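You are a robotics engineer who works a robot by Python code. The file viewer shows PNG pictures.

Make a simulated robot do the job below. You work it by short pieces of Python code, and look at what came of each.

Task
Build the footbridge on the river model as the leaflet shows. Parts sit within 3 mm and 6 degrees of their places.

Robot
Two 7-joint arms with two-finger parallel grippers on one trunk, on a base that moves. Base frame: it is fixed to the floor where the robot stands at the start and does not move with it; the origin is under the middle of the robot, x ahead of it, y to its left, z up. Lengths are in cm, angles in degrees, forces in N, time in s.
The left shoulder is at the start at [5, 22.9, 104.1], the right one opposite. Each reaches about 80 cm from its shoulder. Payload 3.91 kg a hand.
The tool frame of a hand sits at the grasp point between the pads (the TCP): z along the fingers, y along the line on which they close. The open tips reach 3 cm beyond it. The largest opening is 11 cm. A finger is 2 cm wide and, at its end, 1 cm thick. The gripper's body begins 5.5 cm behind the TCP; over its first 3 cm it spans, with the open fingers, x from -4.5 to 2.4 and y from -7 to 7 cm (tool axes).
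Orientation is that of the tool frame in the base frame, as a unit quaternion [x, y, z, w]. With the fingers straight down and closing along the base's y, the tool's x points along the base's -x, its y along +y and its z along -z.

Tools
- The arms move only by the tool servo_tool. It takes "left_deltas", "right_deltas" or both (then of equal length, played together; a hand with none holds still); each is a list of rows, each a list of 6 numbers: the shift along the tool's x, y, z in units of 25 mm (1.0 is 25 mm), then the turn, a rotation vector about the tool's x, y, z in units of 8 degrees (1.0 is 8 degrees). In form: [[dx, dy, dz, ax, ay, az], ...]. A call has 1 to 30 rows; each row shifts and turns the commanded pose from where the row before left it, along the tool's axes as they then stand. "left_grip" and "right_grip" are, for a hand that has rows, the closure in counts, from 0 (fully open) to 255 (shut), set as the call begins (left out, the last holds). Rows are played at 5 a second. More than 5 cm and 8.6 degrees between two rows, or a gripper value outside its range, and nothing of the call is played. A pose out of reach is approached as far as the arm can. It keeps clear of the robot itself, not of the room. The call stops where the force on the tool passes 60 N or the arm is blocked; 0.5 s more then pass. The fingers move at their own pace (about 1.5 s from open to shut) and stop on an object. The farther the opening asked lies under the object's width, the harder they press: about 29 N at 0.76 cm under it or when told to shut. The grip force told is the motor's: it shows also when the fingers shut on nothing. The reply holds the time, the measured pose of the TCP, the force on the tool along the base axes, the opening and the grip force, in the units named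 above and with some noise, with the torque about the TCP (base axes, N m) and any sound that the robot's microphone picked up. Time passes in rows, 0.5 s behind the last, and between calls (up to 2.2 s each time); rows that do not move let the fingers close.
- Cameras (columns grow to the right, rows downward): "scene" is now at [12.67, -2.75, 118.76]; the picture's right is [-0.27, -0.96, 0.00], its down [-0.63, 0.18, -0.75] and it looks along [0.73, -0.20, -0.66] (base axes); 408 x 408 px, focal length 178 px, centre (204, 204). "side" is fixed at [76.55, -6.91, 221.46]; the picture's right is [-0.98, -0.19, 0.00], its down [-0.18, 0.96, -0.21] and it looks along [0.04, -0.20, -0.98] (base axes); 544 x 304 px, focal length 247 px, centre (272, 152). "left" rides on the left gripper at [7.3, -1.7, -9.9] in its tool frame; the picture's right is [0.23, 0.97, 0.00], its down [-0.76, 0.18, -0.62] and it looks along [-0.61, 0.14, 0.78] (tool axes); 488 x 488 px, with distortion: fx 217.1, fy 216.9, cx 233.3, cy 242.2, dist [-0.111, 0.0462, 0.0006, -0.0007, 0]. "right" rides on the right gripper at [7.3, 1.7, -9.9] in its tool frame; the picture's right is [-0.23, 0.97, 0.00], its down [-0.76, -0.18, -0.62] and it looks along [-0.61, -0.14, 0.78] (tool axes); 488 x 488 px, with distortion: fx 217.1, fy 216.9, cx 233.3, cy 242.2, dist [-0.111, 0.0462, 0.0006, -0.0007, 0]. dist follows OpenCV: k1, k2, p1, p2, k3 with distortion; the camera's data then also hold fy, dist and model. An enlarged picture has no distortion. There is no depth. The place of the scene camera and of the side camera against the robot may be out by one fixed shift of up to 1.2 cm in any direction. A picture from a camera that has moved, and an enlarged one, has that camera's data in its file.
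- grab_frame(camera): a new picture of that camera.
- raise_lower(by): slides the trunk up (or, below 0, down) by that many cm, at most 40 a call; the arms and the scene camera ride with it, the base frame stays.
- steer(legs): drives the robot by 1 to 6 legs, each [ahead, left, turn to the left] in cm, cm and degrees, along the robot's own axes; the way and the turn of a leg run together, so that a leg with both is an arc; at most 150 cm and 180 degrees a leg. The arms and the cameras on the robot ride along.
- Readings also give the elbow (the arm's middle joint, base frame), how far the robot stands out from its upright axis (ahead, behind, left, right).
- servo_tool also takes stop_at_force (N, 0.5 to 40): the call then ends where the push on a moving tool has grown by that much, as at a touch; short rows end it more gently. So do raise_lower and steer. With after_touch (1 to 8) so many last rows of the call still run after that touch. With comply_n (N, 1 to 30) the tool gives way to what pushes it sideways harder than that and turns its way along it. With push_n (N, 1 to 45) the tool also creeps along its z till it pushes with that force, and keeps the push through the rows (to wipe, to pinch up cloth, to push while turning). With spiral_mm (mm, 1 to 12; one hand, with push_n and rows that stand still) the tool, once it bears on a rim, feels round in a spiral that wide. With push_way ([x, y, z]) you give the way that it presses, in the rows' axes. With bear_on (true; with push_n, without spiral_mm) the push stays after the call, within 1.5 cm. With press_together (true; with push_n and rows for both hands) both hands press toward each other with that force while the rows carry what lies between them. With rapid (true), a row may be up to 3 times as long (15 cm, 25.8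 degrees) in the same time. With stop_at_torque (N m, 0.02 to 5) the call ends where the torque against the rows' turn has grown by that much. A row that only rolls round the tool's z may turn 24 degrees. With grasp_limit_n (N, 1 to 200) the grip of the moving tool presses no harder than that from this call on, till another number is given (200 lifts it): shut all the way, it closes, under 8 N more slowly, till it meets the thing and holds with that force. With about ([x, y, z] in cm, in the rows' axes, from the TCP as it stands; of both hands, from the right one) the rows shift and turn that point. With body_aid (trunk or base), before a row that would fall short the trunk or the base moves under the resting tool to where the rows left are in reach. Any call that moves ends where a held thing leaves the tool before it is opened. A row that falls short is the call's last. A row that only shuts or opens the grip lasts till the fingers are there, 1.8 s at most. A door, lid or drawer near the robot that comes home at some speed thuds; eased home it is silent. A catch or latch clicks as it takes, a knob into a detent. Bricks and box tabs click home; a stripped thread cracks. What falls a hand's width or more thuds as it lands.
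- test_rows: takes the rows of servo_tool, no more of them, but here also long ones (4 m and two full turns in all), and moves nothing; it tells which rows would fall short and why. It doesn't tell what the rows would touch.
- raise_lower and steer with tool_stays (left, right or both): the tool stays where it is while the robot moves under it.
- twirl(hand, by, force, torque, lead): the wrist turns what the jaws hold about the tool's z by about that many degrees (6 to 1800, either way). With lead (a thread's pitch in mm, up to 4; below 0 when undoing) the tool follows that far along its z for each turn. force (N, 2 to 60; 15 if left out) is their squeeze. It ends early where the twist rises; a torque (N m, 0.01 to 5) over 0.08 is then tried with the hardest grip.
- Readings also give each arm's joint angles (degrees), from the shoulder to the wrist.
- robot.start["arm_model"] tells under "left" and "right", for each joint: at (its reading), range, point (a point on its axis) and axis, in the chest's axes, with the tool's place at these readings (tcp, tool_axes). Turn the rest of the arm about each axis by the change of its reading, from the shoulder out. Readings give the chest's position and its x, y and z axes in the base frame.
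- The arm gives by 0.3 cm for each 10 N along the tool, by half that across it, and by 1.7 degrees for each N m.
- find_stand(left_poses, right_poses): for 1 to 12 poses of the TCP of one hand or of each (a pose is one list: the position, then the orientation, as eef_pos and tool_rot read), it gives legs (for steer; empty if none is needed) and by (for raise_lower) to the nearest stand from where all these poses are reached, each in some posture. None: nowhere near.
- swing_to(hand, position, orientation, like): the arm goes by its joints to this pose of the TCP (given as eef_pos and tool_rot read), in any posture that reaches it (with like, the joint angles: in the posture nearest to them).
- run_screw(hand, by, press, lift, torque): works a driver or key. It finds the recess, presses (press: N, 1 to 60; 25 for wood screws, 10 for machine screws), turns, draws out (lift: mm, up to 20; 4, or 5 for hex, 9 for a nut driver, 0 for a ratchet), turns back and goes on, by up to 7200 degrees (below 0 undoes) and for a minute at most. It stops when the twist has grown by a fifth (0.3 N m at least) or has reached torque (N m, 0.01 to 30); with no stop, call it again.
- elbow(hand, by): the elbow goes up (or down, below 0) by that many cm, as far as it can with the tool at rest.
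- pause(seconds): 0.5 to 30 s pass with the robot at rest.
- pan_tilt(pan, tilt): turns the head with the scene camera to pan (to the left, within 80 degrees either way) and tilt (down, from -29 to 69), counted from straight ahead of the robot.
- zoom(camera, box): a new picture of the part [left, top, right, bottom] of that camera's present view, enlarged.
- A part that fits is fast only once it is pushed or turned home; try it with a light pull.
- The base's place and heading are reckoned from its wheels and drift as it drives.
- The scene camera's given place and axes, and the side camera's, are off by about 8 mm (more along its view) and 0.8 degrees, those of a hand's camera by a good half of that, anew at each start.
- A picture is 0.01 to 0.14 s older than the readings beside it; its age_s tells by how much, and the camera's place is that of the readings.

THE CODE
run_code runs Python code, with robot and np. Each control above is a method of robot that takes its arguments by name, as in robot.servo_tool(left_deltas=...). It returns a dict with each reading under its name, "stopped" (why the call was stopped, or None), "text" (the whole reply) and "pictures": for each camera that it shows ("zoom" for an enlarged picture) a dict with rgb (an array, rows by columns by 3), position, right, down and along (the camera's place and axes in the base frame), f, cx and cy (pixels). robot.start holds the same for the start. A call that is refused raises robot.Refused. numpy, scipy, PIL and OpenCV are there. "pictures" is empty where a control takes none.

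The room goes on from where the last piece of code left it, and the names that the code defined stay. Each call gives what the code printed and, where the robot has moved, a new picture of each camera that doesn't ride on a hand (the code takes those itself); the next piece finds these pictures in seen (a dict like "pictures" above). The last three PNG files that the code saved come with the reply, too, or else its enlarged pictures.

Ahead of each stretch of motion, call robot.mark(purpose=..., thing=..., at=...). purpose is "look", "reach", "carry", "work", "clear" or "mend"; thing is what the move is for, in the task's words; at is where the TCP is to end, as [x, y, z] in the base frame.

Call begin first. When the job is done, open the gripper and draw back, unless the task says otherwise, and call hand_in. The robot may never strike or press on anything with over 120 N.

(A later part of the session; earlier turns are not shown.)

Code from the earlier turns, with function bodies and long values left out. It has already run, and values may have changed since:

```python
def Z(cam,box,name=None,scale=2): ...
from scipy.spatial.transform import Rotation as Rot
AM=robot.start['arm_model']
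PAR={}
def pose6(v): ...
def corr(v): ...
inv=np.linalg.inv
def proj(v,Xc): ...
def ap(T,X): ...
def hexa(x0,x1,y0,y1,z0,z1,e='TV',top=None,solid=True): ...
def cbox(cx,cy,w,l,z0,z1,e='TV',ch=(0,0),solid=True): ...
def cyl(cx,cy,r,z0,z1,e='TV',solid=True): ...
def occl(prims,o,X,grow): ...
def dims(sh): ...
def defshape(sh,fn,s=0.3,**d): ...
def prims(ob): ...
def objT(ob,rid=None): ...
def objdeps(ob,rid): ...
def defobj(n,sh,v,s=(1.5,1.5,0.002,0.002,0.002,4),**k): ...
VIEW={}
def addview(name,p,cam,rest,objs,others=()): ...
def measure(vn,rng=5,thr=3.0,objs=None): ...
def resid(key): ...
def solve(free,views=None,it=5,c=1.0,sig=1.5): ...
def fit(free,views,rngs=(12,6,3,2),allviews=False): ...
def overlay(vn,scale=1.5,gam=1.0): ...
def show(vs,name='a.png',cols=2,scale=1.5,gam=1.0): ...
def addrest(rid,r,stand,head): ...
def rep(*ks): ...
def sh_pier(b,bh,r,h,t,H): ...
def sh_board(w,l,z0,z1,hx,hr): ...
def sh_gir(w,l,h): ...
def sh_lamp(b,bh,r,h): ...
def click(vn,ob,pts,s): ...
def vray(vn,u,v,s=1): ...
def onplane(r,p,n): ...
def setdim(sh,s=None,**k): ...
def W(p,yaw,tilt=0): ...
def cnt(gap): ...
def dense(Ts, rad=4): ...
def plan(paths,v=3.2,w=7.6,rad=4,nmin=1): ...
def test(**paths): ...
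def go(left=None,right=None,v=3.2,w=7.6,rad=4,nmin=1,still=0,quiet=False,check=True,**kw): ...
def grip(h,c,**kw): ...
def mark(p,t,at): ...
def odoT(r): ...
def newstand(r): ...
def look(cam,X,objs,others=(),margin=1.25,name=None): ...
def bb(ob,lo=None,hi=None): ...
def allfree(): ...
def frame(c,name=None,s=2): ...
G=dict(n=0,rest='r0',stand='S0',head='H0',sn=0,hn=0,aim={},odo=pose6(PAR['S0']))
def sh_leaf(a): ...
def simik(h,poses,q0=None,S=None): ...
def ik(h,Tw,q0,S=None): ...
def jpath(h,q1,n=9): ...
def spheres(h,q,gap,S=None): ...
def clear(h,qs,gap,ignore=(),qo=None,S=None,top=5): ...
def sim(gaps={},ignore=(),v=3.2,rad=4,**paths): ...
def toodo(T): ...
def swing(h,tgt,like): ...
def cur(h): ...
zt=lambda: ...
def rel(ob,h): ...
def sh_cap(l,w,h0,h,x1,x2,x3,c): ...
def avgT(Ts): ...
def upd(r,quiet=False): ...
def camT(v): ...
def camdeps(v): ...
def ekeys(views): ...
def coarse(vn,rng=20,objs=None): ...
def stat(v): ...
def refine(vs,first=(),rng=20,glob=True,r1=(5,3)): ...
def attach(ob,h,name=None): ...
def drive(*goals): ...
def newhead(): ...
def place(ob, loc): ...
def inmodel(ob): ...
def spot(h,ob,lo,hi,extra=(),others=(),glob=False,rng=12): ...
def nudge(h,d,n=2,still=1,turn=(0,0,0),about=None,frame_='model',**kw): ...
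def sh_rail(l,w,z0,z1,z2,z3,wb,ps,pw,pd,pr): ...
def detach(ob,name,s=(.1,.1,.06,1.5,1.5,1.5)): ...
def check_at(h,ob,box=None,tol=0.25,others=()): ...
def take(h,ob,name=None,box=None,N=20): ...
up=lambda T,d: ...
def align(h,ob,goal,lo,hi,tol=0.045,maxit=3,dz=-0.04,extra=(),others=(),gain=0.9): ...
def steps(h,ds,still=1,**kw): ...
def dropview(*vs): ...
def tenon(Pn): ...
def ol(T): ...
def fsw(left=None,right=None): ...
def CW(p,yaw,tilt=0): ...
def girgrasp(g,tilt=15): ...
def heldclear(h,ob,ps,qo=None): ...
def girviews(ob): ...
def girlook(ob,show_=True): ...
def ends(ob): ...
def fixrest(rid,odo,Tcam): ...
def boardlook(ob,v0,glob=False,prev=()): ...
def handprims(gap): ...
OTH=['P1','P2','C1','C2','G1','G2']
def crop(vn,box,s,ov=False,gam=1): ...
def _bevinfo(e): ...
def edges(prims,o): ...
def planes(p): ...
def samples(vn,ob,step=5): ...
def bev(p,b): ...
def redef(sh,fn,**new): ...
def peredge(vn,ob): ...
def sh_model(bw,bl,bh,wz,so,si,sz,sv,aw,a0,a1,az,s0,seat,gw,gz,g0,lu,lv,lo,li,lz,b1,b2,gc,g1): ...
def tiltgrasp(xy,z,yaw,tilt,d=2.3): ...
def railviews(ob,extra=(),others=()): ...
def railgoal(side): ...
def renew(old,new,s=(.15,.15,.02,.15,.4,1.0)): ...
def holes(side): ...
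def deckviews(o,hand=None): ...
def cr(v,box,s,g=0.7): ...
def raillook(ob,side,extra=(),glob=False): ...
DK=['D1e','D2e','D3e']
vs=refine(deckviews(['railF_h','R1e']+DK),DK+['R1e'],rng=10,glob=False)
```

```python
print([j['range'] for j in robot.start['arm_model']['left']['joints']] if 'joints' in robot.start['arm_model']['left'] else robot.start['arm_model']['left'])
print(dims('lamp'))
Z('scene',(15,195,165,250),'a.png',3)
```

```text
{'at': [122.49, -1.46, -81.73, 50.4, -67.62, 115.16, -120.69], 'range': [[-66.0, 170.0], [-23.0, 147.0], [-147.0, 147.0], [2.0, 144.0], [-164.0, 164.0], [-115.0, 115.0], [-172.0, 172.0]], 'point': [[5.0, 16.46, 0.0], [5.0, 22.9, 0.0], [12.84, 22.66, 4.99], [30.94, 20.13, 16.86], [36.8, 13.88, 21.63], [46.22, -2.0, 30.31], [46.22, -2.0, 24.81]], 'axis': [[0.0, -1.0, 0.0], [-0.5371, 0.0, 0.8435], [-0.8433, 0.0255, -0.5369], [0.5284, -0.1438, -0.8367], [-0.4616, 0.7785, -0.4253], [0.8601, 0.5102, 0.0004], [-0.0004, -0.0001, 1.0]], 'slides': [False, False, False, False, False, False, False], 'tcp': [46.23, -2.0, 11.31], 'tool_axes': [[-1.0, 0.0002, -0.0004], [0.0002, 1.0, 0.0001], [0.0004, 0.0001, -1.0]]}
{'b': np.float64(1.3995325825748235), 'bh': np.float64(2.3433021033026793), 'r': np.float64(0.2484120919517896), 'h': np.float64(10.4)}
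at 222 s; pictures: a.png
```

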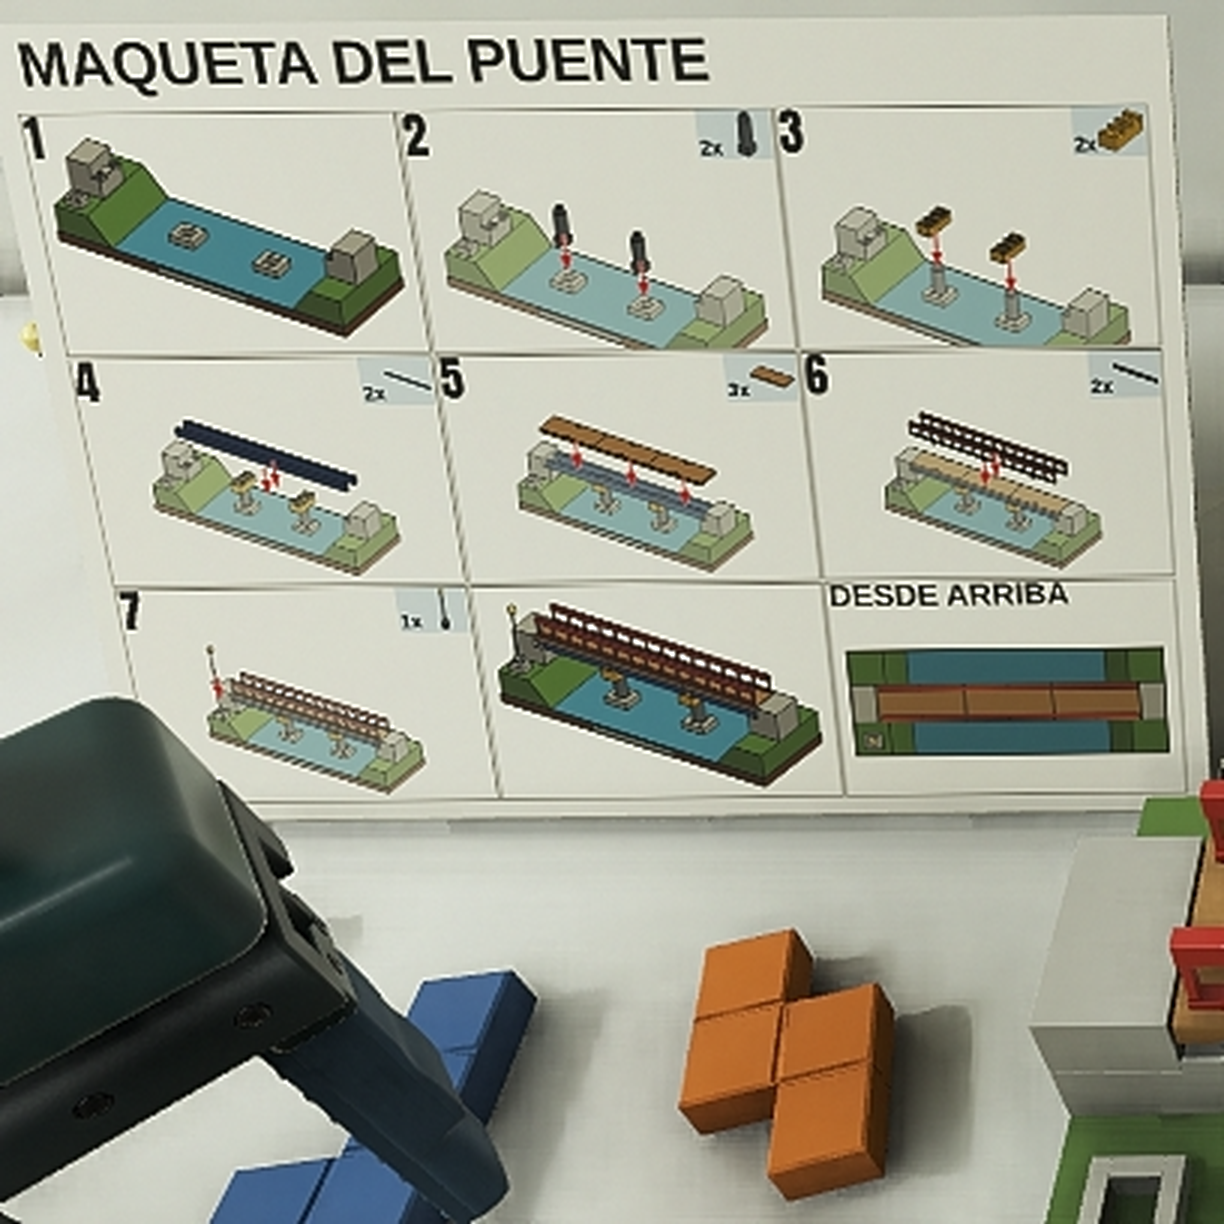

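```python
v=look('side',np.array([[60,-40,80],[115,-40,80],[60,50,80],[115,50,80]]),['lamp'],[],margin=1.0)
cr(v,(0,0,544,304),3,0.9).save('a.png')
Sn=pose6(PAR[G['stand']]);print(PAR[G['stand']])
def standT(x,y,th,dz=0):
    p=PAR[G['stand']].copy();p[0]=x;p[1]=y;p[5]=th;p[2]+=dz;return pose6(p)
def lampT(xy,zb,yaw,tilt,gh=6.6,d=1.6):
    T=W([xy[0],xy[1],zb+gh],yaw,tilt);T[:3,3]-=d*T[:3,2];return T
LP=objT('lamp')[:3,3];SK=ap(objT('model'),[-5.987,21.204,5.94]);print(LP,SK)
def lerpT(A,B,n):
    r=Rot.from_matrix(A[:3,:3].T@B[:3,:3]).as_rotvec();out=[]
    for s in np.linspace(0,1,n+1)[1:]:
        T=np.eye(4);T[:3,:3]=A[:3,:3]@Rot.from_rotvec(r*s).as_matrix();T[:3,3]=A[:3,3]*(1-s)+B[:3,3]*s;out.append(T)
    return out
lim=np.array(AM['left']['range']);res=[]
for st in [(37,-15,0),(40,-15,0),(40,-22,0),(40,-15,-20),(40,-24,-20),(42,-20,-10),(40,-8,-20)]:
  S=standT(*st);Tc=S@inv(Sn)@cur('left')
  for tilt in (35,):
    for py,qy in [(35.7,0),(5.7,-30),(-9.3,-45),(-24.3,-60),(35.7,-90),(65.7,-60),(80.7,-45),(20.7,-15)]:
        A=lampT(LP,LP[2],py,tilt);Bq=lampT(SK,SK[2],qy,tilt);M=W([68,8,100],(py+qy)/2,tilt)
        ps=lerpT(Tc,A,12)+lerpT(A,M,10)+lerpT(M,Bq,12);o=simik('left',ps,S=S)
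        Qs=np.array([a[0] for a in o]);mg=np.minimum(Qs-lim[:,0],lim[:,1]-Qs).min(0)
        print(st,py,qy,'err %.3f'%max(a[2] for a in o),'qA',np.round(Qs[11]),'qB',np.round(Qs[-1]),'elbB',np.round(o[-1][1]))
```

```text
r 0.408 qA [  91.   48. -111.   79. -104.   39. -148.] qB [  95.  -18. -100.  106. -125.   73.  -93.] elbB [ 71.  -3. 116.]
(37, -15, 0) -24.3 -60 err 0.303 qA [  85.   50. -102.   74.  -88.   39. -172.] qB [  91.  -12.  -99.  107. -125.   66. -111.] elbB [ 72.  -0. 114.]
(37, -15, 0) 35.7 -90 err 0.366 qA [  94.   35. -116.   75. -119.   62.  -90.] qB [ 103.   -8. -108.  103.  -98.   36. -151.] elbB [ 72.   2. 120.]
(37, -15, 0) 65.7 -60 err 0.444 qA [  92.   22. -118.   57. -109.   77.  -72.] qB [ 105.  -15. -106.  107. -119.   53. -102.] elbB [ 71.  -2. 121.]
(37, -15, 0) 80.7 -45 err 0.364 qA [  89.   14. -118.   42. -103.   83.  -67.] qB [ 106.  -20. -105.  106. -119.   63.  -86.] elbB [ 69.  -5. 121.]
(37, -15, 0) 20.7 -15 err 0.430 qA [  93.   40. -115.   80. -120.   54. -104.] qB [  90.  -23.  -98.   96. -124.   94.  -70.] elbB [ 70.  -6. 114.]
(40, -15, 0) 35.7 0 err 0.522 qA [  95.   39. -117.   85. -122.   65.  -85.] qB [  80.  -23.  -95.   92. -128.  110.  -59.] elbB [ 72.  -6. 109.]
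(40, -15, 0) 5.7 -30 err 0.669 qA [  94.   50. -114.   89. -121.   47. -117.] qB [  92.  -23.  -99.  104. -125.   87.  -77.] elbB [ 73.  -6. 115.]
(40, -15, 0) -9.3 -45 err 0.623 qA [  92.   53. -113.   88. -110.   39. -142.] qB [  95.  -20. -100.  108. -125.   75.  -88.] elbB [ 73.  -5. 116.]
(40, -15, 0) -24.3 -60 err 0.506 qA [  90.   54. -109.   83.  -91.   36. -172.] qB [  93.  -15. -100.  110. -125.   67. -105.] elbB [ 74.  -2. 115.]
(40, -15, 0) 35.7 -90 err 0.571 qA [  95.   39. -117.   85. -122.   65.  -85.] qB [ 104.  -10. -107.  107. -104.   37. -142.] elbB [ 74.   1. 121.]
(40, -15, 0) 65.7 -60 err 0.641 qA [  94.   27. -119.   69. -111.   79.  -65.] qB [ 107.  -18. -106.  110. -120.   55.  -96.] elbB [ 73.  -3. 122.]
(40, -15, 0) 80.7 -45 err 0.532 qA [  92.   21. -119.   57. -104.   84.  -59.] qB [ 108.  -23. -105.  108. -119.   65.  -81.] elbB [ 72.  -6. 122.]
(40, -15, 0) 20.7 -15 err 0.623 qA [  95.   45. -116.   88. -124.   56.  -99.] qB [  84.  -23.  -96.   98. -128.  101.  -69.] elbB [ 73.  -6. 111.]
(40, -22, 0) 35.7 0 err 0.600 qA [  95.   47. -117.   83. -122.   60.  -93.] qB [  94.  -23.  -99.  107. -115.  103.  -47.] elbB [ 73. -13. 115.]
(40, -22, 0) 5.7 -30 err 0.743 qA [  93.   56. -114.   85. -114.   42. -130.] qB [  95.  -16. -100.  120. -125.   88.  -71.] elbB [ 74.  -9. 116.]
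(40, -22, 0) -9.3 -45 err 0.663 qA [  92.   59. -112.   82.  -99.   36. -159.] qB [  93.   -9. -100.  123. -129.   80.  -86.] elbB [ 75.  -6. 115.]
(40, -22, 0) -24.3 -60 err 0.525 qA [  81.   60.  -96.   76.  -84.   41. -172.] qB [  94.   -3. -101.  125. -128.   68. -102.] elbB [ 76.  -3. 115.]
(40, -22, 0) 35.7 -90 err 0.516 qA [  95.   47. -117.   83. -122.   60.  -93.] qB [ 101.    3. -107.  121. -111.   40. -141.] elbB [ 76.   1. 119.]
(40, -22, 0) 65.7 -60 err 0.736 qA [  94.   35. -118.   69. -113.   75.  -72.] qB [ 105.   -6. -107.  125. -126.   59.  -94.] elbB [ 75.  -4. 121.]
(40, -22, 0) 80.7 -45 err 0.666 qA [  92.   28. -119.   57. -106.   81.  -65.] qB [ 107.  -12. -106.  123. -124.   69.  -77.] elbB [ 74.  -8. 122.]
(40, -22, 0) 20.7 -15 err 0.711 qA [  94.   52. -116.   85. -121.   51. -109.] qB [  97.  -22. -101.  114. -119.   94.  -57.] elbB [ 73. -12. 117.]
(40, -15, -20) 35.7 0 err 2.411 qA [ 100.   74. -122.  104. -130.   70.  -80.] qB [  95.  -21. -100.  100. -110.  105.  -40.] elbB [ 75. -17. 116.]
(40, -15, -20) 5.7 -30 err 3.255 qA [ 101.   85. -121.  107. -129.   51. -114.] qB [  85.  -10.  -96.  114. -128.  101.  -68.] elbB [ 78. -13. 111.]
(40, -15, -20) -9.3 -45 err 4.057 qA [ 101.   88. -120.  104. -118.   42. -139.] qB [  -5.  147. -147.  144. -164.  115.  -65.] elbB [ 58.  22. 139.]
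(40, -15, -20) -24.3 -60 err 2.807 qA [ 101.   90. -120.  100. -100.   37. -170.] qB [  84.  147.  -72.  144. -107.   72. -125.] elbB [ 36.  31. 117.]
(40, -15, -20) 35.7 -90 err 2.658 qA [ 100.   74. -122.  104. -130.   70.  -80.] qB [  78.  147.  -91.  144. -112.   58. -162.] elbB [ 36.  31. 119.]
(40, -15, -20) 65.7 -60 err 2.793 qA [  99.   62. -122.   92. -118.   83.  -57.] qB [ 108.  147.  -60.  144.  -76.   62. -131.] elbB [ 36.  30. 108.]
(40, -15, -20) 80.7 -45 err 3.821 qA [  99.   56. -122.   84. -110.   88.  -48.] qB [-23. -23. -66. 124. 120.  97. 172.] elbB [38. -5. 88.]
(40, -15, -20) 20.7 -15 err 2.326 qA [ 100.   80. -121.  107. -132.   61.  -96.] qB [  94.  -17. -100.  107. -117.  100.  -51.] elbB [ 76. -15. 116.]
(40, -24, -20) 35.7 0 err 2.376 qA [ 102.   85. -122.   99. -130.   63.  -94.] qB [  93.  -10. -100.  121. -110.  111.  -30.] elbB [ 78. -22. 115.]
(40, -24, -20) 5.7 -30 err 2.806 qA [ 104.   94. -122.   99. -119.   44. -134.] qB [  62.  147. -113.  144. -164.   84.  -97.] elbB [ 38.  21. 124.]
(40, -24, -20) -9.3 -45 err 2.542 qA [ 105.   96. -122.   95. -103.   39. -163.] qB [  71.  147.  -97.  144. -145.   66. -121.] elbB [ 37.  21. 122.]
(40, -24, -20) -24.3 -60 err 2.384 qA [ 108.   96. -125.   89.  -82.   39. -172.] qB [  72.  147.  -93.  144. -130.   57. -142.] elbB [ 37.  21. 121.]
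(40, -24, -20) 35.7 -90 err 1.712 qA [ 102.   85. -122.   99. -130.   63.  -94.] qB [  68.   28.  -82.  139. -127.   75. -142.] elbB [ 82.  -1. 103.]
(40, -24, -20) 65.7 -60 err 2.325 qA [ 101.   73. -122.   90. -122.   78.  -68.] qB [  76.  147.  -90.  144. -125.   52. -141.] elbB [ 36.  21. 120.]
(40, -24, -20) 80.7 -45 err 2.584 qA [  99.   67. -123.   82. -114.   84.  -58.] qB [  66.  147. -101.  144. -153.   66. -121.] elbB [ 37.  21. 123.]
(40, -24, -20) 20.7 -15 err 2.766 qA [ 103.   90. -122.  101. -128.   53. -112.] qB [  64.   11. -113.  143. -127.  115.   -9.] elbB [80. -5. 98.]
(42, -20, -10) 35.7 0 err 2.297 qA [  98.   65. -120.   99. -128.   65.  -85.] qB [  91.  -23.  -98.  107. -114.  109.  -40.] elbB [ 76. -17. 114.]
(42, -20, -10) 5.7 -30 err 3.437 qA [  98.   75. -119.  101. -124.   46. -121.] qB [  46.  126. -147.  144. -164.  115.  -51.] elbB [ 41.  28. 126.]
(42, -20, -10) -9.3 -45 err 3.026 qA [  98.   78. -118.   98. -111.   38. -147.] qB [  47.  147. -134.  144. -164.   73. -125.] elbB [ 35.  23. 130.]
(42, -20, -10) -24.3 -60 err 1.209 qA [  96.   79. -116.   93.  -89.   35. -172.] qB [ 112.   -8. -110.  128. -126.   60.  -78.] elbB [ 78.  -9. 125.]
(42, -20, -10) 35.7 -90 err 2.197 qA [  98.   65. -120.   99. -128.   65.  -85.] qB [ 104.    5. -109.  126. -120.   43. -123.] elbB [ 81.  -3. 121.]
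(42, -20, -10) 65.7 -60 err 2.864 qA [  98.   53. -121.   88. -118.   80.  -62.] qB [  51.  147. -109.  144. -158.   61. -150.] elbB [ 34.  23. 129.]
(42, -20, -10) 80.7 -45 err 2.830 qA [  97.   48. -121.   79. -110.   85.  -53.] qB [  59.  147.  -65.  144. -124.   68. -127.] elbB [ 34.  23. 128.]
(42, -20, -10) 20.7 -15 err 2.599 qA [  98.   71. -119.  101. -129.   56. -101.] qB [  86.  -19.  -97.  114. -124.  108.  -54.] elbB [ 77. -15. 112.]
(40, -8, -20) 35.7 0 err 0.693 qA [  99.   63. -121.  104. -128.   75.  -71.] qB [  88.  -23.  -97.   81. -118.  106.  -52.] elbB [ 74. -11. 113.]
(40, -8, -20) 5.7 -30 err 2.586 qA [  99.   75. -120.  109. -132.   56. -102.] qB [  91.  -20.  -98.   97. -124.   92.  -71.] elbB [ 75. -10. 114.]
(40, -8, -20) -9.3 -45 err 3.252 qA [  99.   79. -119.  108. -126.   46. -123.] qB [  80.  -13.  -92.  102. -135.   92.  -91.] elbB [ 77.  -7. 109.]
(40, -8, -20) -24.3 -60 err 3.143 qA [  98.   82. -119.  105. -112.   38. -150.] qB [ -43.  147.   61.  134. -139.   39.  -42.] elbB [ 75.  20. 134.]
(40, -8, -20) 35.7 -90 err 3.015 qA [  99.   63. -121.  104. -128.   75.  -71.] qB [  78.  147.  -96.  144. -125.   60. -149.] elbB [ 36.  38. 119.]
(40, -8, -20) 65.7 -60 err 0.959 qA [  99.   51. -122.   91. -113.   86.  -50.] qB [ 105.  -12. -108.  106. -119.   62.  -88.] elbB [ 77.  -6. 121.]
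(40, -8, -20) 80.7 -45 err 0.702 qA [  98.   47. -122.   82. -105.   90.  -42.] qB [ 106.  -18. -107.  102. -116.   71.  -75.] elbB [ 75.  -8. 121.]
(40, -8, -20) 20.7 -15 err 1.030 qA [  99.   69. -121.  108. -132.   66.  -85.] qB [  95.  -23. -101.   89. -116.   95.  -59.] elbB [ 74. -11. 116.]
at 222 s; pictures: a.png
```

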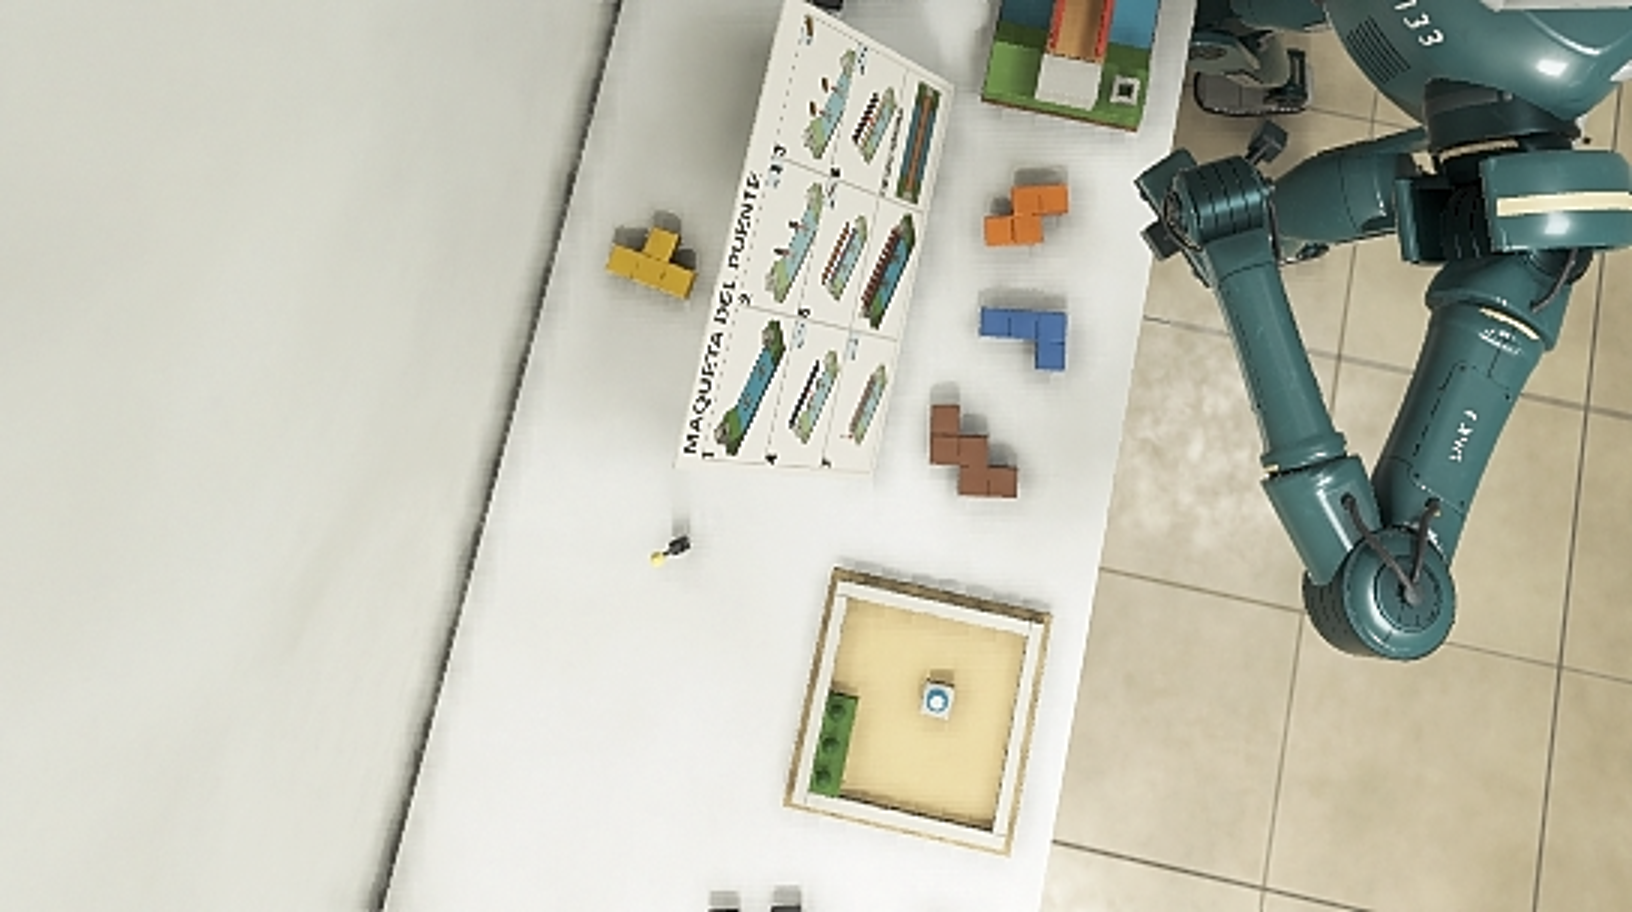

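```python
st=(33,-19.5,0);S=standT(*st);Tc=S@inv(Sn)@cur('left')
def back(T,d):
    T=T.copy();T[:3,3]-=d*T[:3,2];return T
for tilt,py,qy in [(35,-9.3,-45),(35,-4.3,-40)]:
    A=lampT(LP,LP[2],py,tilt);Bq=lampT(SK,SK[2],qy,tilt)
    wp=[Tc,W([82,17,97],5,25),back(A,6),A,up(A,4),W([80,16,98],py-8,tilt),W([76,-8,99],(py+qy)/2,tilt),up(Bq,6),Bq]
    ps=[];ix=[]
    for a,b in zip(wp[:-1],wp[1:]): ps+=lerpT(a,b,6);ix.append(len(ps)-1)
    o=simik('left',ps,S=S)
    for i in ix:print(np.round(ps[i][:3,3],1),np.round(o[i][0]),np.round(o[i][1]),'%.3f'%o[i][2])
    print(max(a[2] for a in o));clear('left',[a[0] for a in o],3.0,S=S,top=8)
T0=cur('right');pR=[up(T0,6.5),CW([29,-35,103],-30,0)]
sim(right=pR,gaps={'right':2.7},rad=2)
print(PAR[G['stand']])
```

```text
[82. 17. 97.] [ 108.   73. -110.  110. -104.   67. -134.] [ 49.  32. 117.] 0.001
[97.  16.2 92.8] [  95.   53. -108.   76.  -94.   43. -162.] [ 58.  27. 115.] 0.000
[100.4  15.7  87.9] [  87.   44. -107.   62.  -89.   38. -169.] [ 61.  24. 112.] 0.001
[100.4  15.7  91.9] [  92.   46. -106.   64.  -89.   42. -168.] [ 61.  24. 114.] 0.000
[80. 16. 98.] [ 107.   83. -108.  117. -100.   54. -160.] [ 43.  34. 115.] 0.000
[76. -8. 99.] [ 105.   50. -105.  131. -116.   62. -117.] [ 59.  26. 119.] 0.000
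[ 64.5 -36.8  99.8] [ 104.   -6.  -95.  112. -115.   70.  -99.] [ 68.  -2. 121.] 0.000
[ 64.5 -36.8  93.8] [  98.   -7. -103.  111. -124.   67.  -95.] [ 68.  -2. 118.] 0.001
0.0009465999665426156
  clear left [('otherarm', (-5.0, 'box', 43)), ('lamp', (0.2, 'finger', 22)), ('model', (0.4, 'finger', 47)), ('D3e', (1.7, 'finger', 47)), ('G2', (2.4, 'finger', 47)), ('leaf', (4.7, 'body', 23)), ('G1', (4.7, 'finger', 47)), ('table', (5.2, 'finger', 17))]
[82. 17. 97.] [ 108.   73. -110.  110. -104.   67. -134.] [ 49.  32. 117.] 0.001
[96.9 15.8 92.8] [  95.   52. -109.   77.  -99.   44. -152.] [ 59.  27. 115.] 0.000
[100.4  15.6  87.9] [  88.   44. -108.   63.  -95.   39. -158.] [ 62.  23. 112.] 0.001
[100.4  15.6  91.9] [  92.   45. -107.   65.  -94.   43. -159.] [ 61.  24. 114.] 0.000
[80. 16. 98.] [ 107.   83. -109.  118. -105.   55. -152.] [ 44.  34. 115.] 0.000
[76. -8. 99.] [ 106.   48. -105.  131. -117.   65. -111.] [ 60.  25. 119.] 0.000
[ 64.4 -36.8  99.8] [ 104.   -7.  -95.  111. -115.   73.  -94.] [ 68.  -3. 121.] 0.000
[ 64.4 -36.8  93.8] [  98.   -9. -103.  110. -124.   70.  -90.] [ 68.  -4. 118.] 0.001
0.0009000159256794615
  clear left [('otherarm', (-5.2, 'box', 43)), ('lamp', (0.2, 'finger', 22)), ('model', (0.5, 'finger', 47)), ('D3e', (1.9, 'finger', 47)), ('G2', (2.6, 'finger', 47)), ('leaf', (4.3, 'body', 23)), ('G1', (4.9, 'finger', 47)), ('table', (5.2, 'finger', 17))]
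right 4 [ 68.9 -60.9 101.9] q [101.  60. -85. 138. -75.  96.  -6.] elb [ 68. -91. 117.] err 0.000
right 9 [ 70.6 -69.  102.5] q [100.  78. -82. 137. -75. 100. -60.] elb [ 61. -97. 116.] err 0.000
right 14 [ 72.  -75.7 103. ] q [ 100.   90.  -81.  133.  -77.  104. -106.] elb [ 55. -99. 114.] err 0.000
  clear right [('D2e', (0.9, 'finger', 0)), ('R1e', (1.4, 'finger', 0)), ('G2', (1.9, 'finger', 0)), ('G1', (2.2, 'finger', 0)), ('C1', (4.7, 'finger', 0))]
14 every row is in reach
[ 35.4094 -48.7457 113.8427   0.0058   0.0029  14.0341]
at 222 s; pictures: scene, side
```

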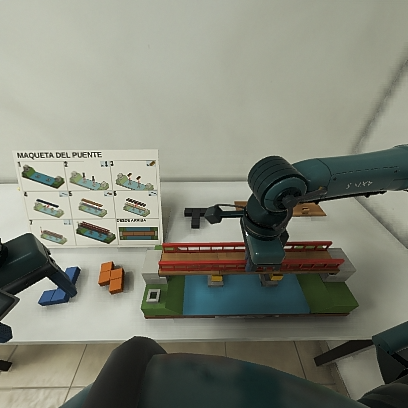

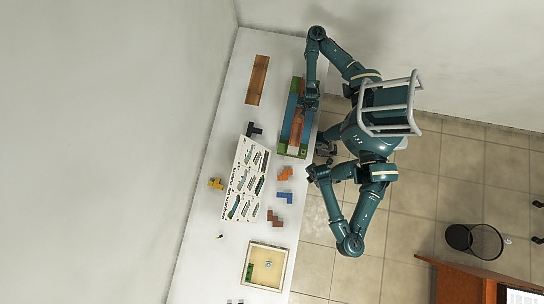

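```python
mark('clear','railing',pR[-1])
grip('right',cnt(2.4));detach('railF_h','R2',s=(.15,.15,.04,.2,3,.5))
go(right=pR,rad=2)
for d in ('D1','D2','D3'): renew(d+'e',d+'f',s=(.3,.2,.02,.15,.4,1.0))
renew('R1e','R1f',s=(.3,.2,.02,.1,2,1.0))
DK=['D1f','D2f','D3f']
vs=refine(deckviews(['R2','R1f']+DK),DK+['R1f','R2'],rng=10,glob=False)
for d in DK+['R1f','R2']:print(d,inmodel(d))
show(vs,'a.png',2,1.5,.85)
assert abs(inmodel('R2')[0]+2.3)<0.2 and abs(inmodel('R2')[4])<3
A=lampT(LP,LP[2],0.7,35,gh=7.5,d=1.7);mark('reach','lamp',A)
drive((33,-19.5,0))
vs=refine([look('scene',bb('model',(-8,14,0),(8,27,12)),['model','D3f','R1f','R2'],OTH),look('scene',bb('model',(-8,-8,0),(8,10,12)),['model','D2f','R1f','R2'],OTH+DK),look('scene',bb('lamp'),['lamp'],[]),look('scene',bb('leaf'),['leaf'],['model'])],[G['stand'],G['head']],rng=22,glob=False)
rep(G['stand']);show(vs,'b.png',2,1.6,.85)
```

```text
r108 t 222.7 stopped None chest [36.32, -48.34, 113.87] {'left_mean force': [-0.07, 0.19, 0.2], 'right_mean force': [-0.29, 0.11, -0.11], 'stops so far': 1}
  left [ 59.22 -22.87  99.66   0.04   0.07  43.48] F [0.1, -0.3, 0.3] gap 7.59 0.0 elb [ 44.   4. 121.] q [ 114.   58. -104.  139.  -76.   85.  -72.]
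  right [ 68.54 -58.6   95.19   0.3   -0.14 -90.97] F [0.5, 0.1, 0.8] gap 2.4 0.1 elb [ 72. -88. 115.] q [ 93.  55. -93. 139. -89.  89.   8.]
r109 t 225.8 stopped None chest [36.32, -48.34, 113.87] {'stops so far': 1}
  left [ 59.22 -22.87  99.66   0.04   0.08  43.48] F [0.7, -0.1, 0.8] gap 7.59 0.1 elb [ 44.   4. 121.] q [ 114.   58. -104.  139.  -76.   85.  -72.]
  right [ 71.96 -75.73 102.91   0.45   0.11 -15.81] F [-0.8, -0.5, 0.0] gap 2.4 0.2 elb [ 57. -99. 114.] q [  96.   91.  -77.  133.  -77.  103. -106.]
  miss right [-0.07 -0.06 -0.09] [ 0.46 -0.02  0.16]
   r109_sc346: R2 243/252 0.17, R1f 180/200 0.19, D1f 100/101 0.19, model 157/173 0.11
   r109_sc347: R2 448/458 0.17, R1f 396/452 0.21, D1f 114/115 0.16, D2f 71/71 0.15, model 143/157 0.12
   r109_sc348: R2 437/447 0.15, R1f 402/468 0.27, D2f 105/115 0.17, D3f 79/85 0.31, model 104/104 0.17
   r109_sc349: R2 216/223 0.15, R1f 186/207 0.23, D3f 106/106 0.13, model 334/351 0.17
D1f [ -0.087 -13.383   9.746   0.002   0.519  -0.024]
D2f [-0.102 -0.155  9.746  0.109  0.592  0.171]
D3f [-0.097 13.275  9.744  0.051 -0.055  0.063]
R1f [ 2.326 -0.12  10.295  0.052 -0.663  0.057]
R2 [-2.327 -0.108 10.331  0.012 -0.202  0.071]
legs [[1.2, 29.4, -14.0]]
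r110 t 229.2 stopped None chest [33.47, -19.49, 113.97] {'stops so far': 1}
  left [62.7  -0.59 99.73  0.02  0.09 29.26] F [-0.2, -0.1, -0.6] gap 7.59 0.0 elb [ 54.  29. 121.] q [ 114.   58. -104.  139.  -76.   85.  -72.]
  right [ 61.89 -55.01 102.97   0.39   0.09 -30.24] F [0.3, 0.3, 0.8] gap 2.4 0.0 elb [ 41. -73. 114.] q [  96.   91.  -77.  133.  -77.  103. -106.]
stand [ 33.1362 -19.7947 114.0353   0.       0.      -0.1825]
Traceback (most recent call last):
  File "code127", line 13, in <module>
    vs=refine([look('scene',bb('model',(-8,14,0),(8,27,12)),['model','D3f','R1f','R2'],OTH),look('scene',bb('model',(-8,-8,0),(8,10,12)),['model','D2f','R1f','R2'],OTH+DK),look('scene',bb('lamp'),['lamp'],[]),look('scene',bb('leaf'),['leaf'],['model'])],[G['stand'],G['head']],rng=22,glob=False)
                                                                                                                                                                                                                              ~~^^^^^^^^
ValueError: zero-size array to reduction operation minimum which has no identity
at 229 s; pictures: scene, side, a.png
```

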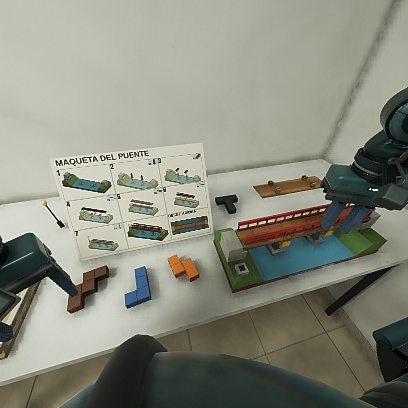

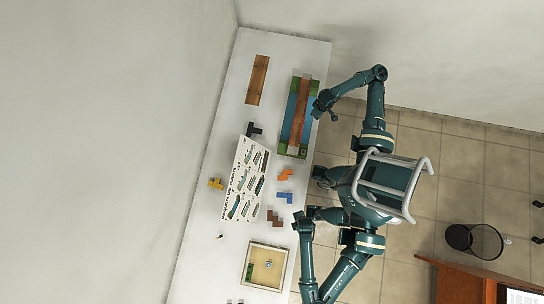

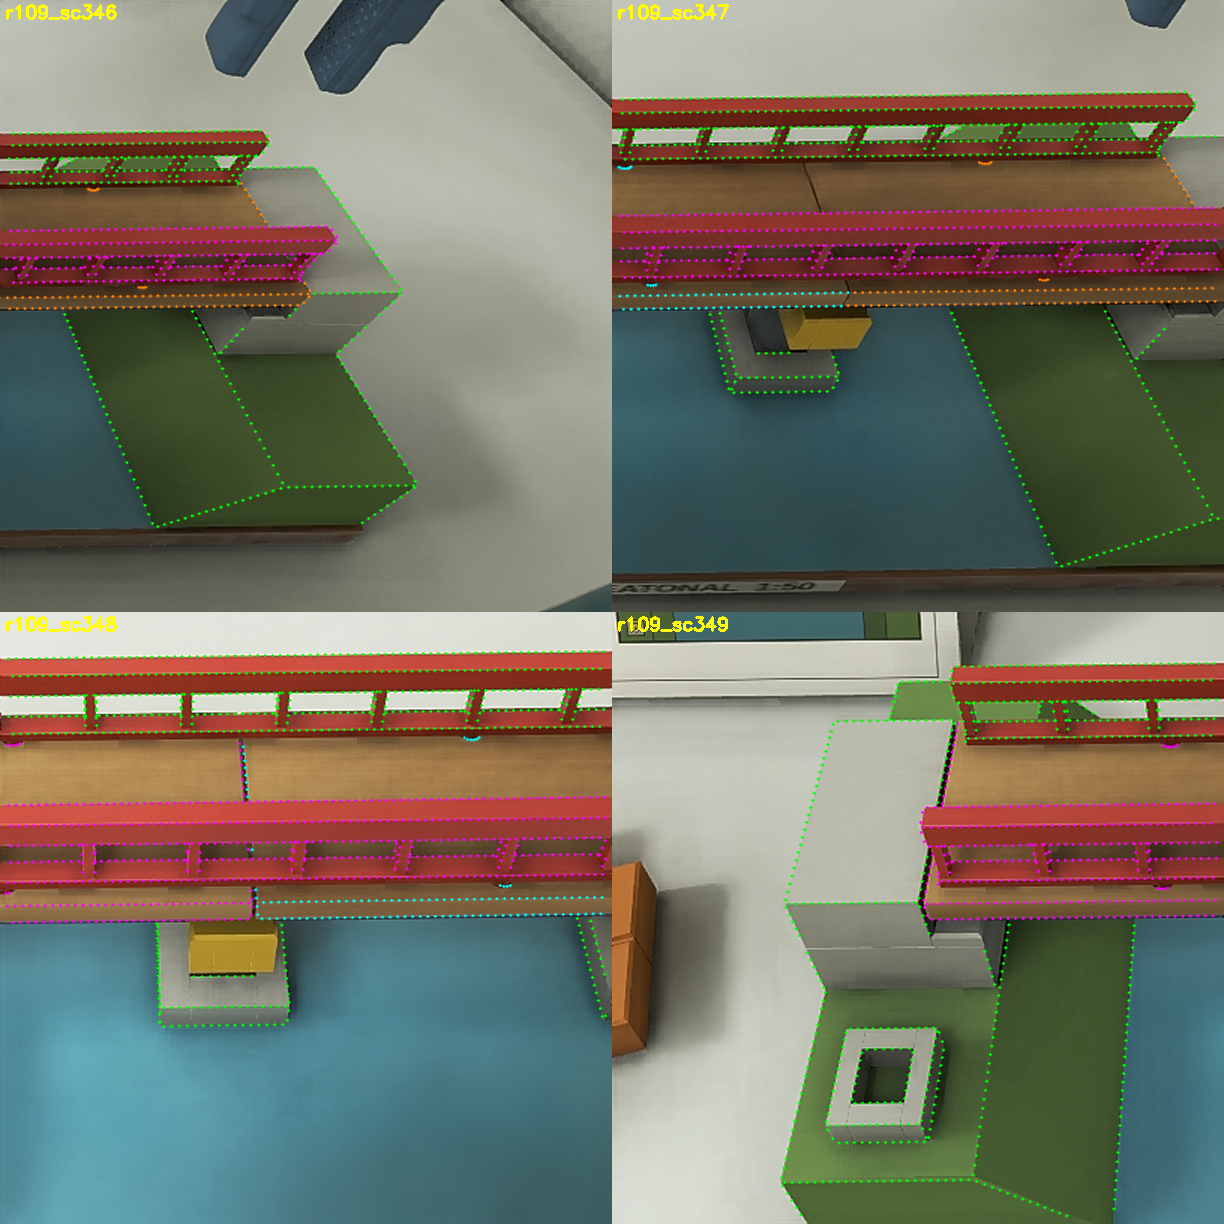

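```python
old=[k for k in VIEW if k.startswith('r110')];dropview(*old)
vs=refine([look('scene',bb('model',(-8,14,0),(8,27,12)),['model'],OTH+DK+['R1f','R2']),look('scene',bb('model',(-8,-27,0),(-2,-5,7)),['model'],OTH+DK+['R1f','R2']),
  look('right',bb('model',(-8,16,4),(-2,25,12)),['model'],OTH+DK+['R1f','R2']),look('scene',bb('lamp'),['lamp'],[])],[G['stand'],G['head']],rng=22,glob=False)
rep(G['stand'],'lamp');show(vs,'b.png',2,1.7,.85)
```

```text
r110_sc353: model 289/321 0.13
   r110_sc354: model 124/125 0.16
   r110_ri355: model 438/469 0.19
   r110_sc356: lamp 86/90 0.24
S8 [ 32.929 -19.705 114.014   0.008   0.001   0.143] sd [0.074 0.084 0.068 0.046 0.045 0.087]
lamp [101.284  15.514   0.      0.      0.     34.672] sd [0.083 0.078 0.002 0.002 0.002 0.399]
at 229 s; pictures: b.png
```

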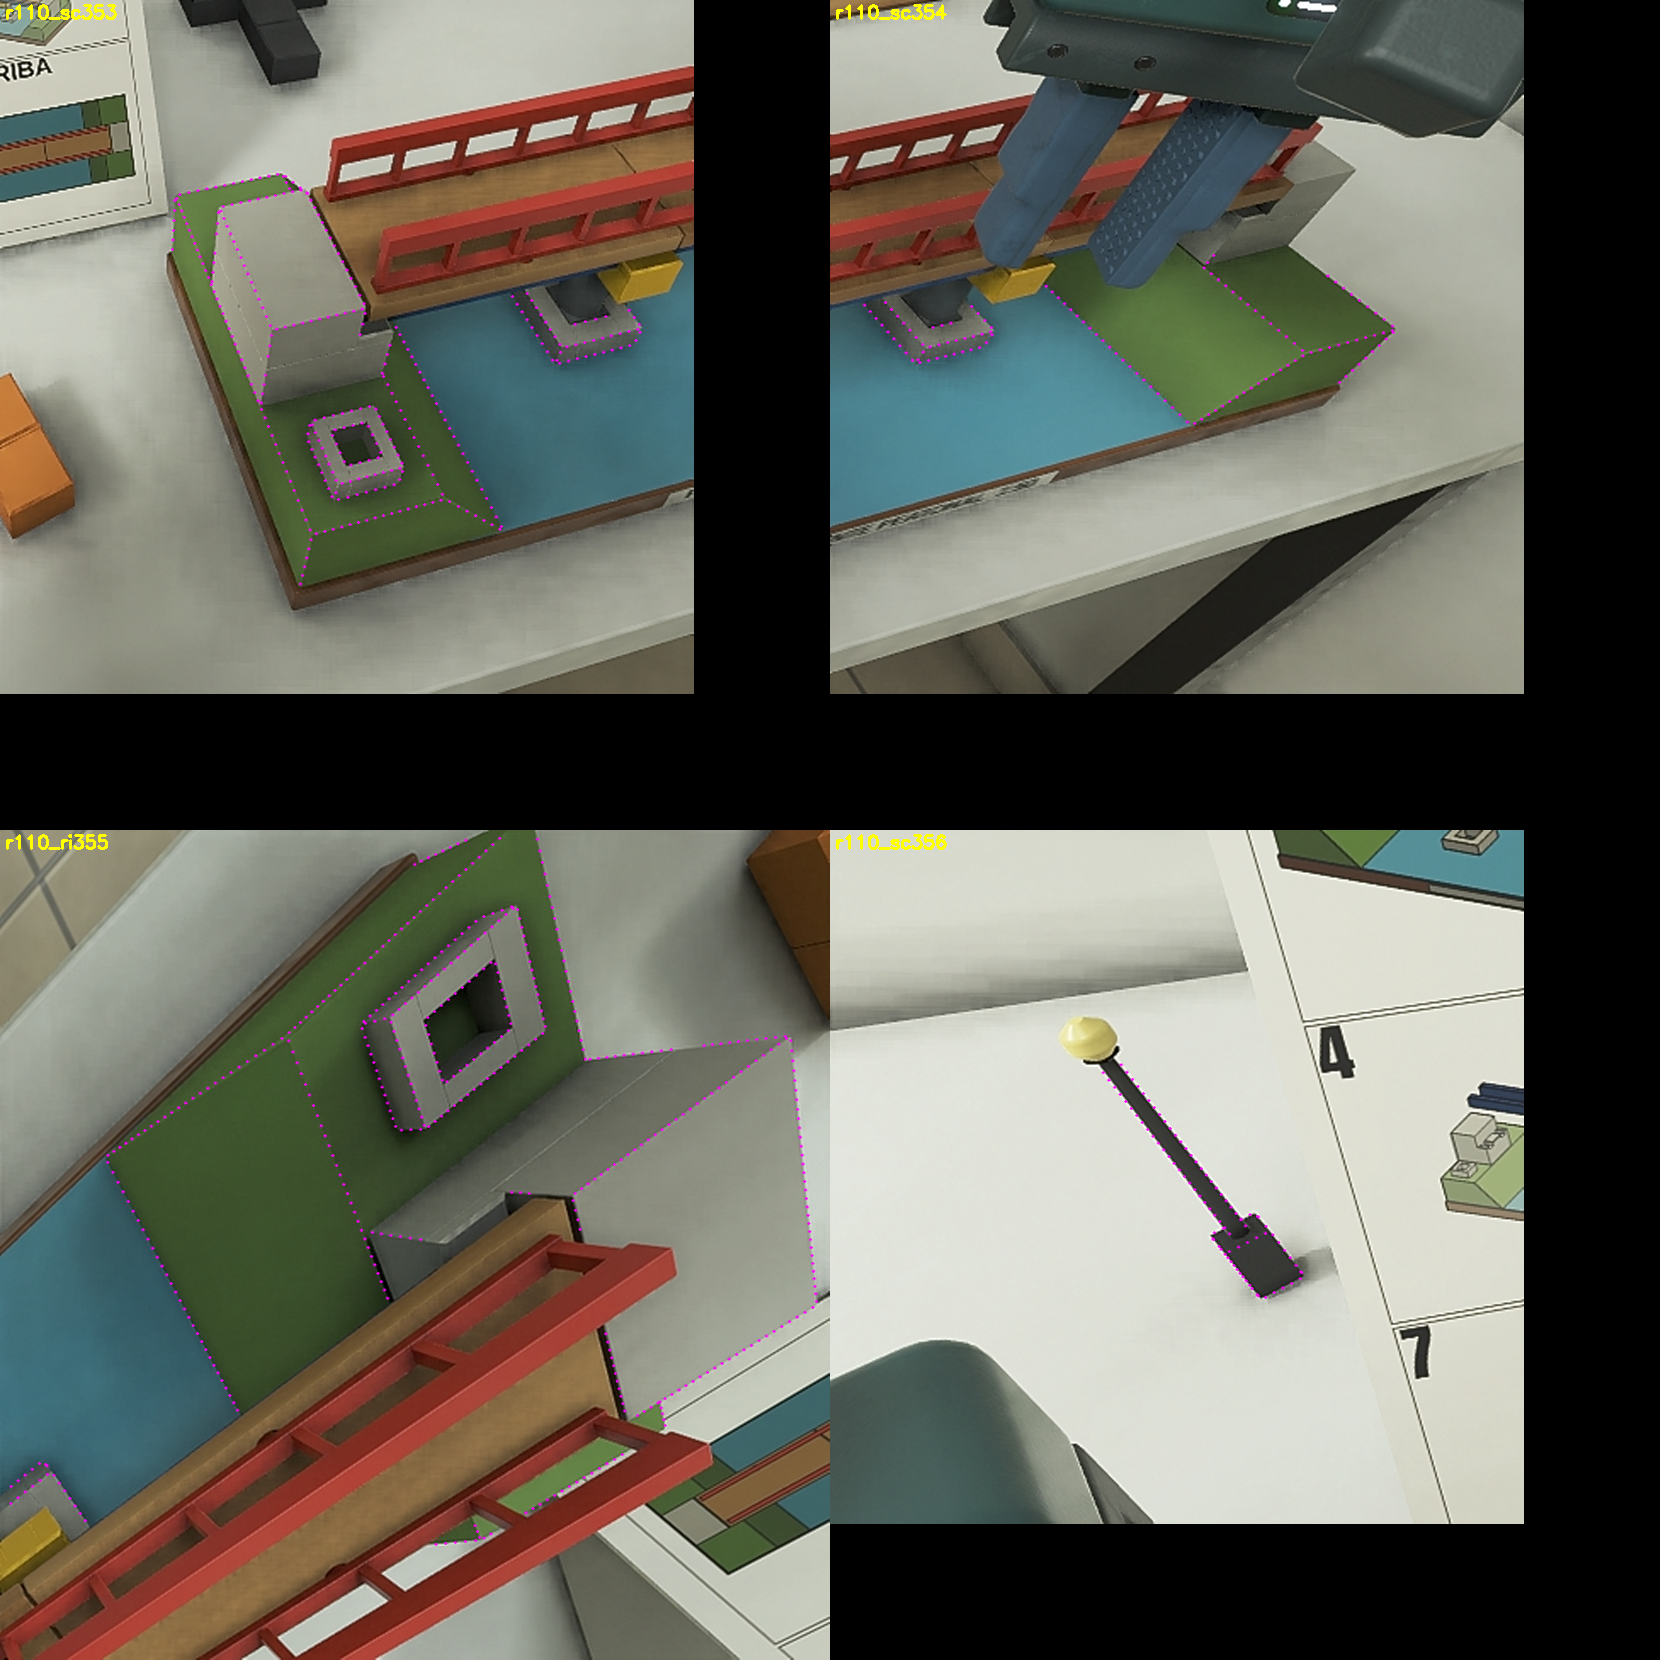

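```python
LP=objT('lamp')[:3,3];A=lampT(LP,LP[2],0.7,35,gh=7.5,d=1.7)
pre=A.copy();pre[:3,3]+=[-4.5,0,2.2]
pL=[W([80,15.5,97],8,24),pre]
sim(left=pL+[A],gaps={'left':3.0},rad=6)
```

```text
left 5 [72.1  8.4 98.2] q [ 111.   69. -108.  128.  -95.   82. -104.] elb [ 50.  32. 118.] err 0.000
left 10 [85.3 15.5 95. ] q [ 104.   66. -111.  105. -108.   61. -130.] elb [ 52.  31. 117.] err 0.000
left 16 [100.3  15.5  88.9] q [  90.   43. -109.   64.  -99.   40. -149.] elb [ 62.  23. 113.] err 0.000
  clear left [('lamp', (0.5, 'finger', 16)), ('leaf', (3.7, 'body', 12)), ('table', (6.2, 'finger', 16)), ('wallB', (18.5, 'finger', 16)), ('model', (26.3, 'cam', 0))]
16 every row is in reach
at 229 s; pictures: scene, side
```

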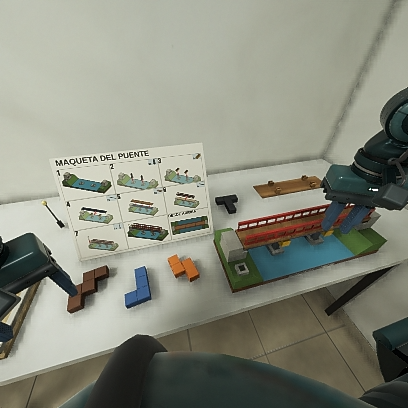

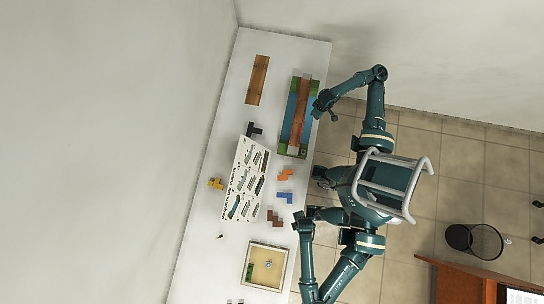

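```python
mark('reach','lamp',A)
pL=[W([80,16.5,97],8,24),pre]
go(left=pL,rad=6,still=1,left_grip=cnt(2.6))
def lampviews(ob): return [look('left',bb(ob),[ob],[],margin=1.1),look('left',bb(ob,(-1,-1,0),(1,1,3)),[ob],[],margin=1.1)]
vs=refine(lampviews('lamp'),['lamp'],rng=14,glob=False);rep('lamp');print(rel('lamp','left'));show(vs,'a.png',2,1.8,.7)
```

```text
r111 t 232.9 stopped None chest [33.57, -19.41, 113.72] {'stops so far': 1}
  left [ 95.84  15.47  90.88  -0.08 -34.99   0.81] F [0.3, -0.1, 1.4] gap 2.77 0.0 elb [ 58.  27. 115.] q [  94.   52. -110.   81. -107.   44. -140.]
  right [ 61.91 -54.72 102.87   0.4    0.11 -29.88] F [0.0, 0.0, 0.5] gap 2.4 0.1 elb [ 41. -73. 114.] q [  96.   90.  -77.  133.  -77.  103. -106.]
  miss left [ 0.03 -0.03 -0.21] [-0.08  0.01  0.09]
   r111_le357: lamp 154/226 0.53
   r111_le358: lamp 122/224 0.35
lamp [101.372  15.597   0.      0.      0.     34.875] sd [0.074 0.061 0.002 0.002 0.002 0.271]
[ -1.687   0.064 -12.062  19.674  28.93   34.061]
at 233 s; pictures: scene, side, a.png
```

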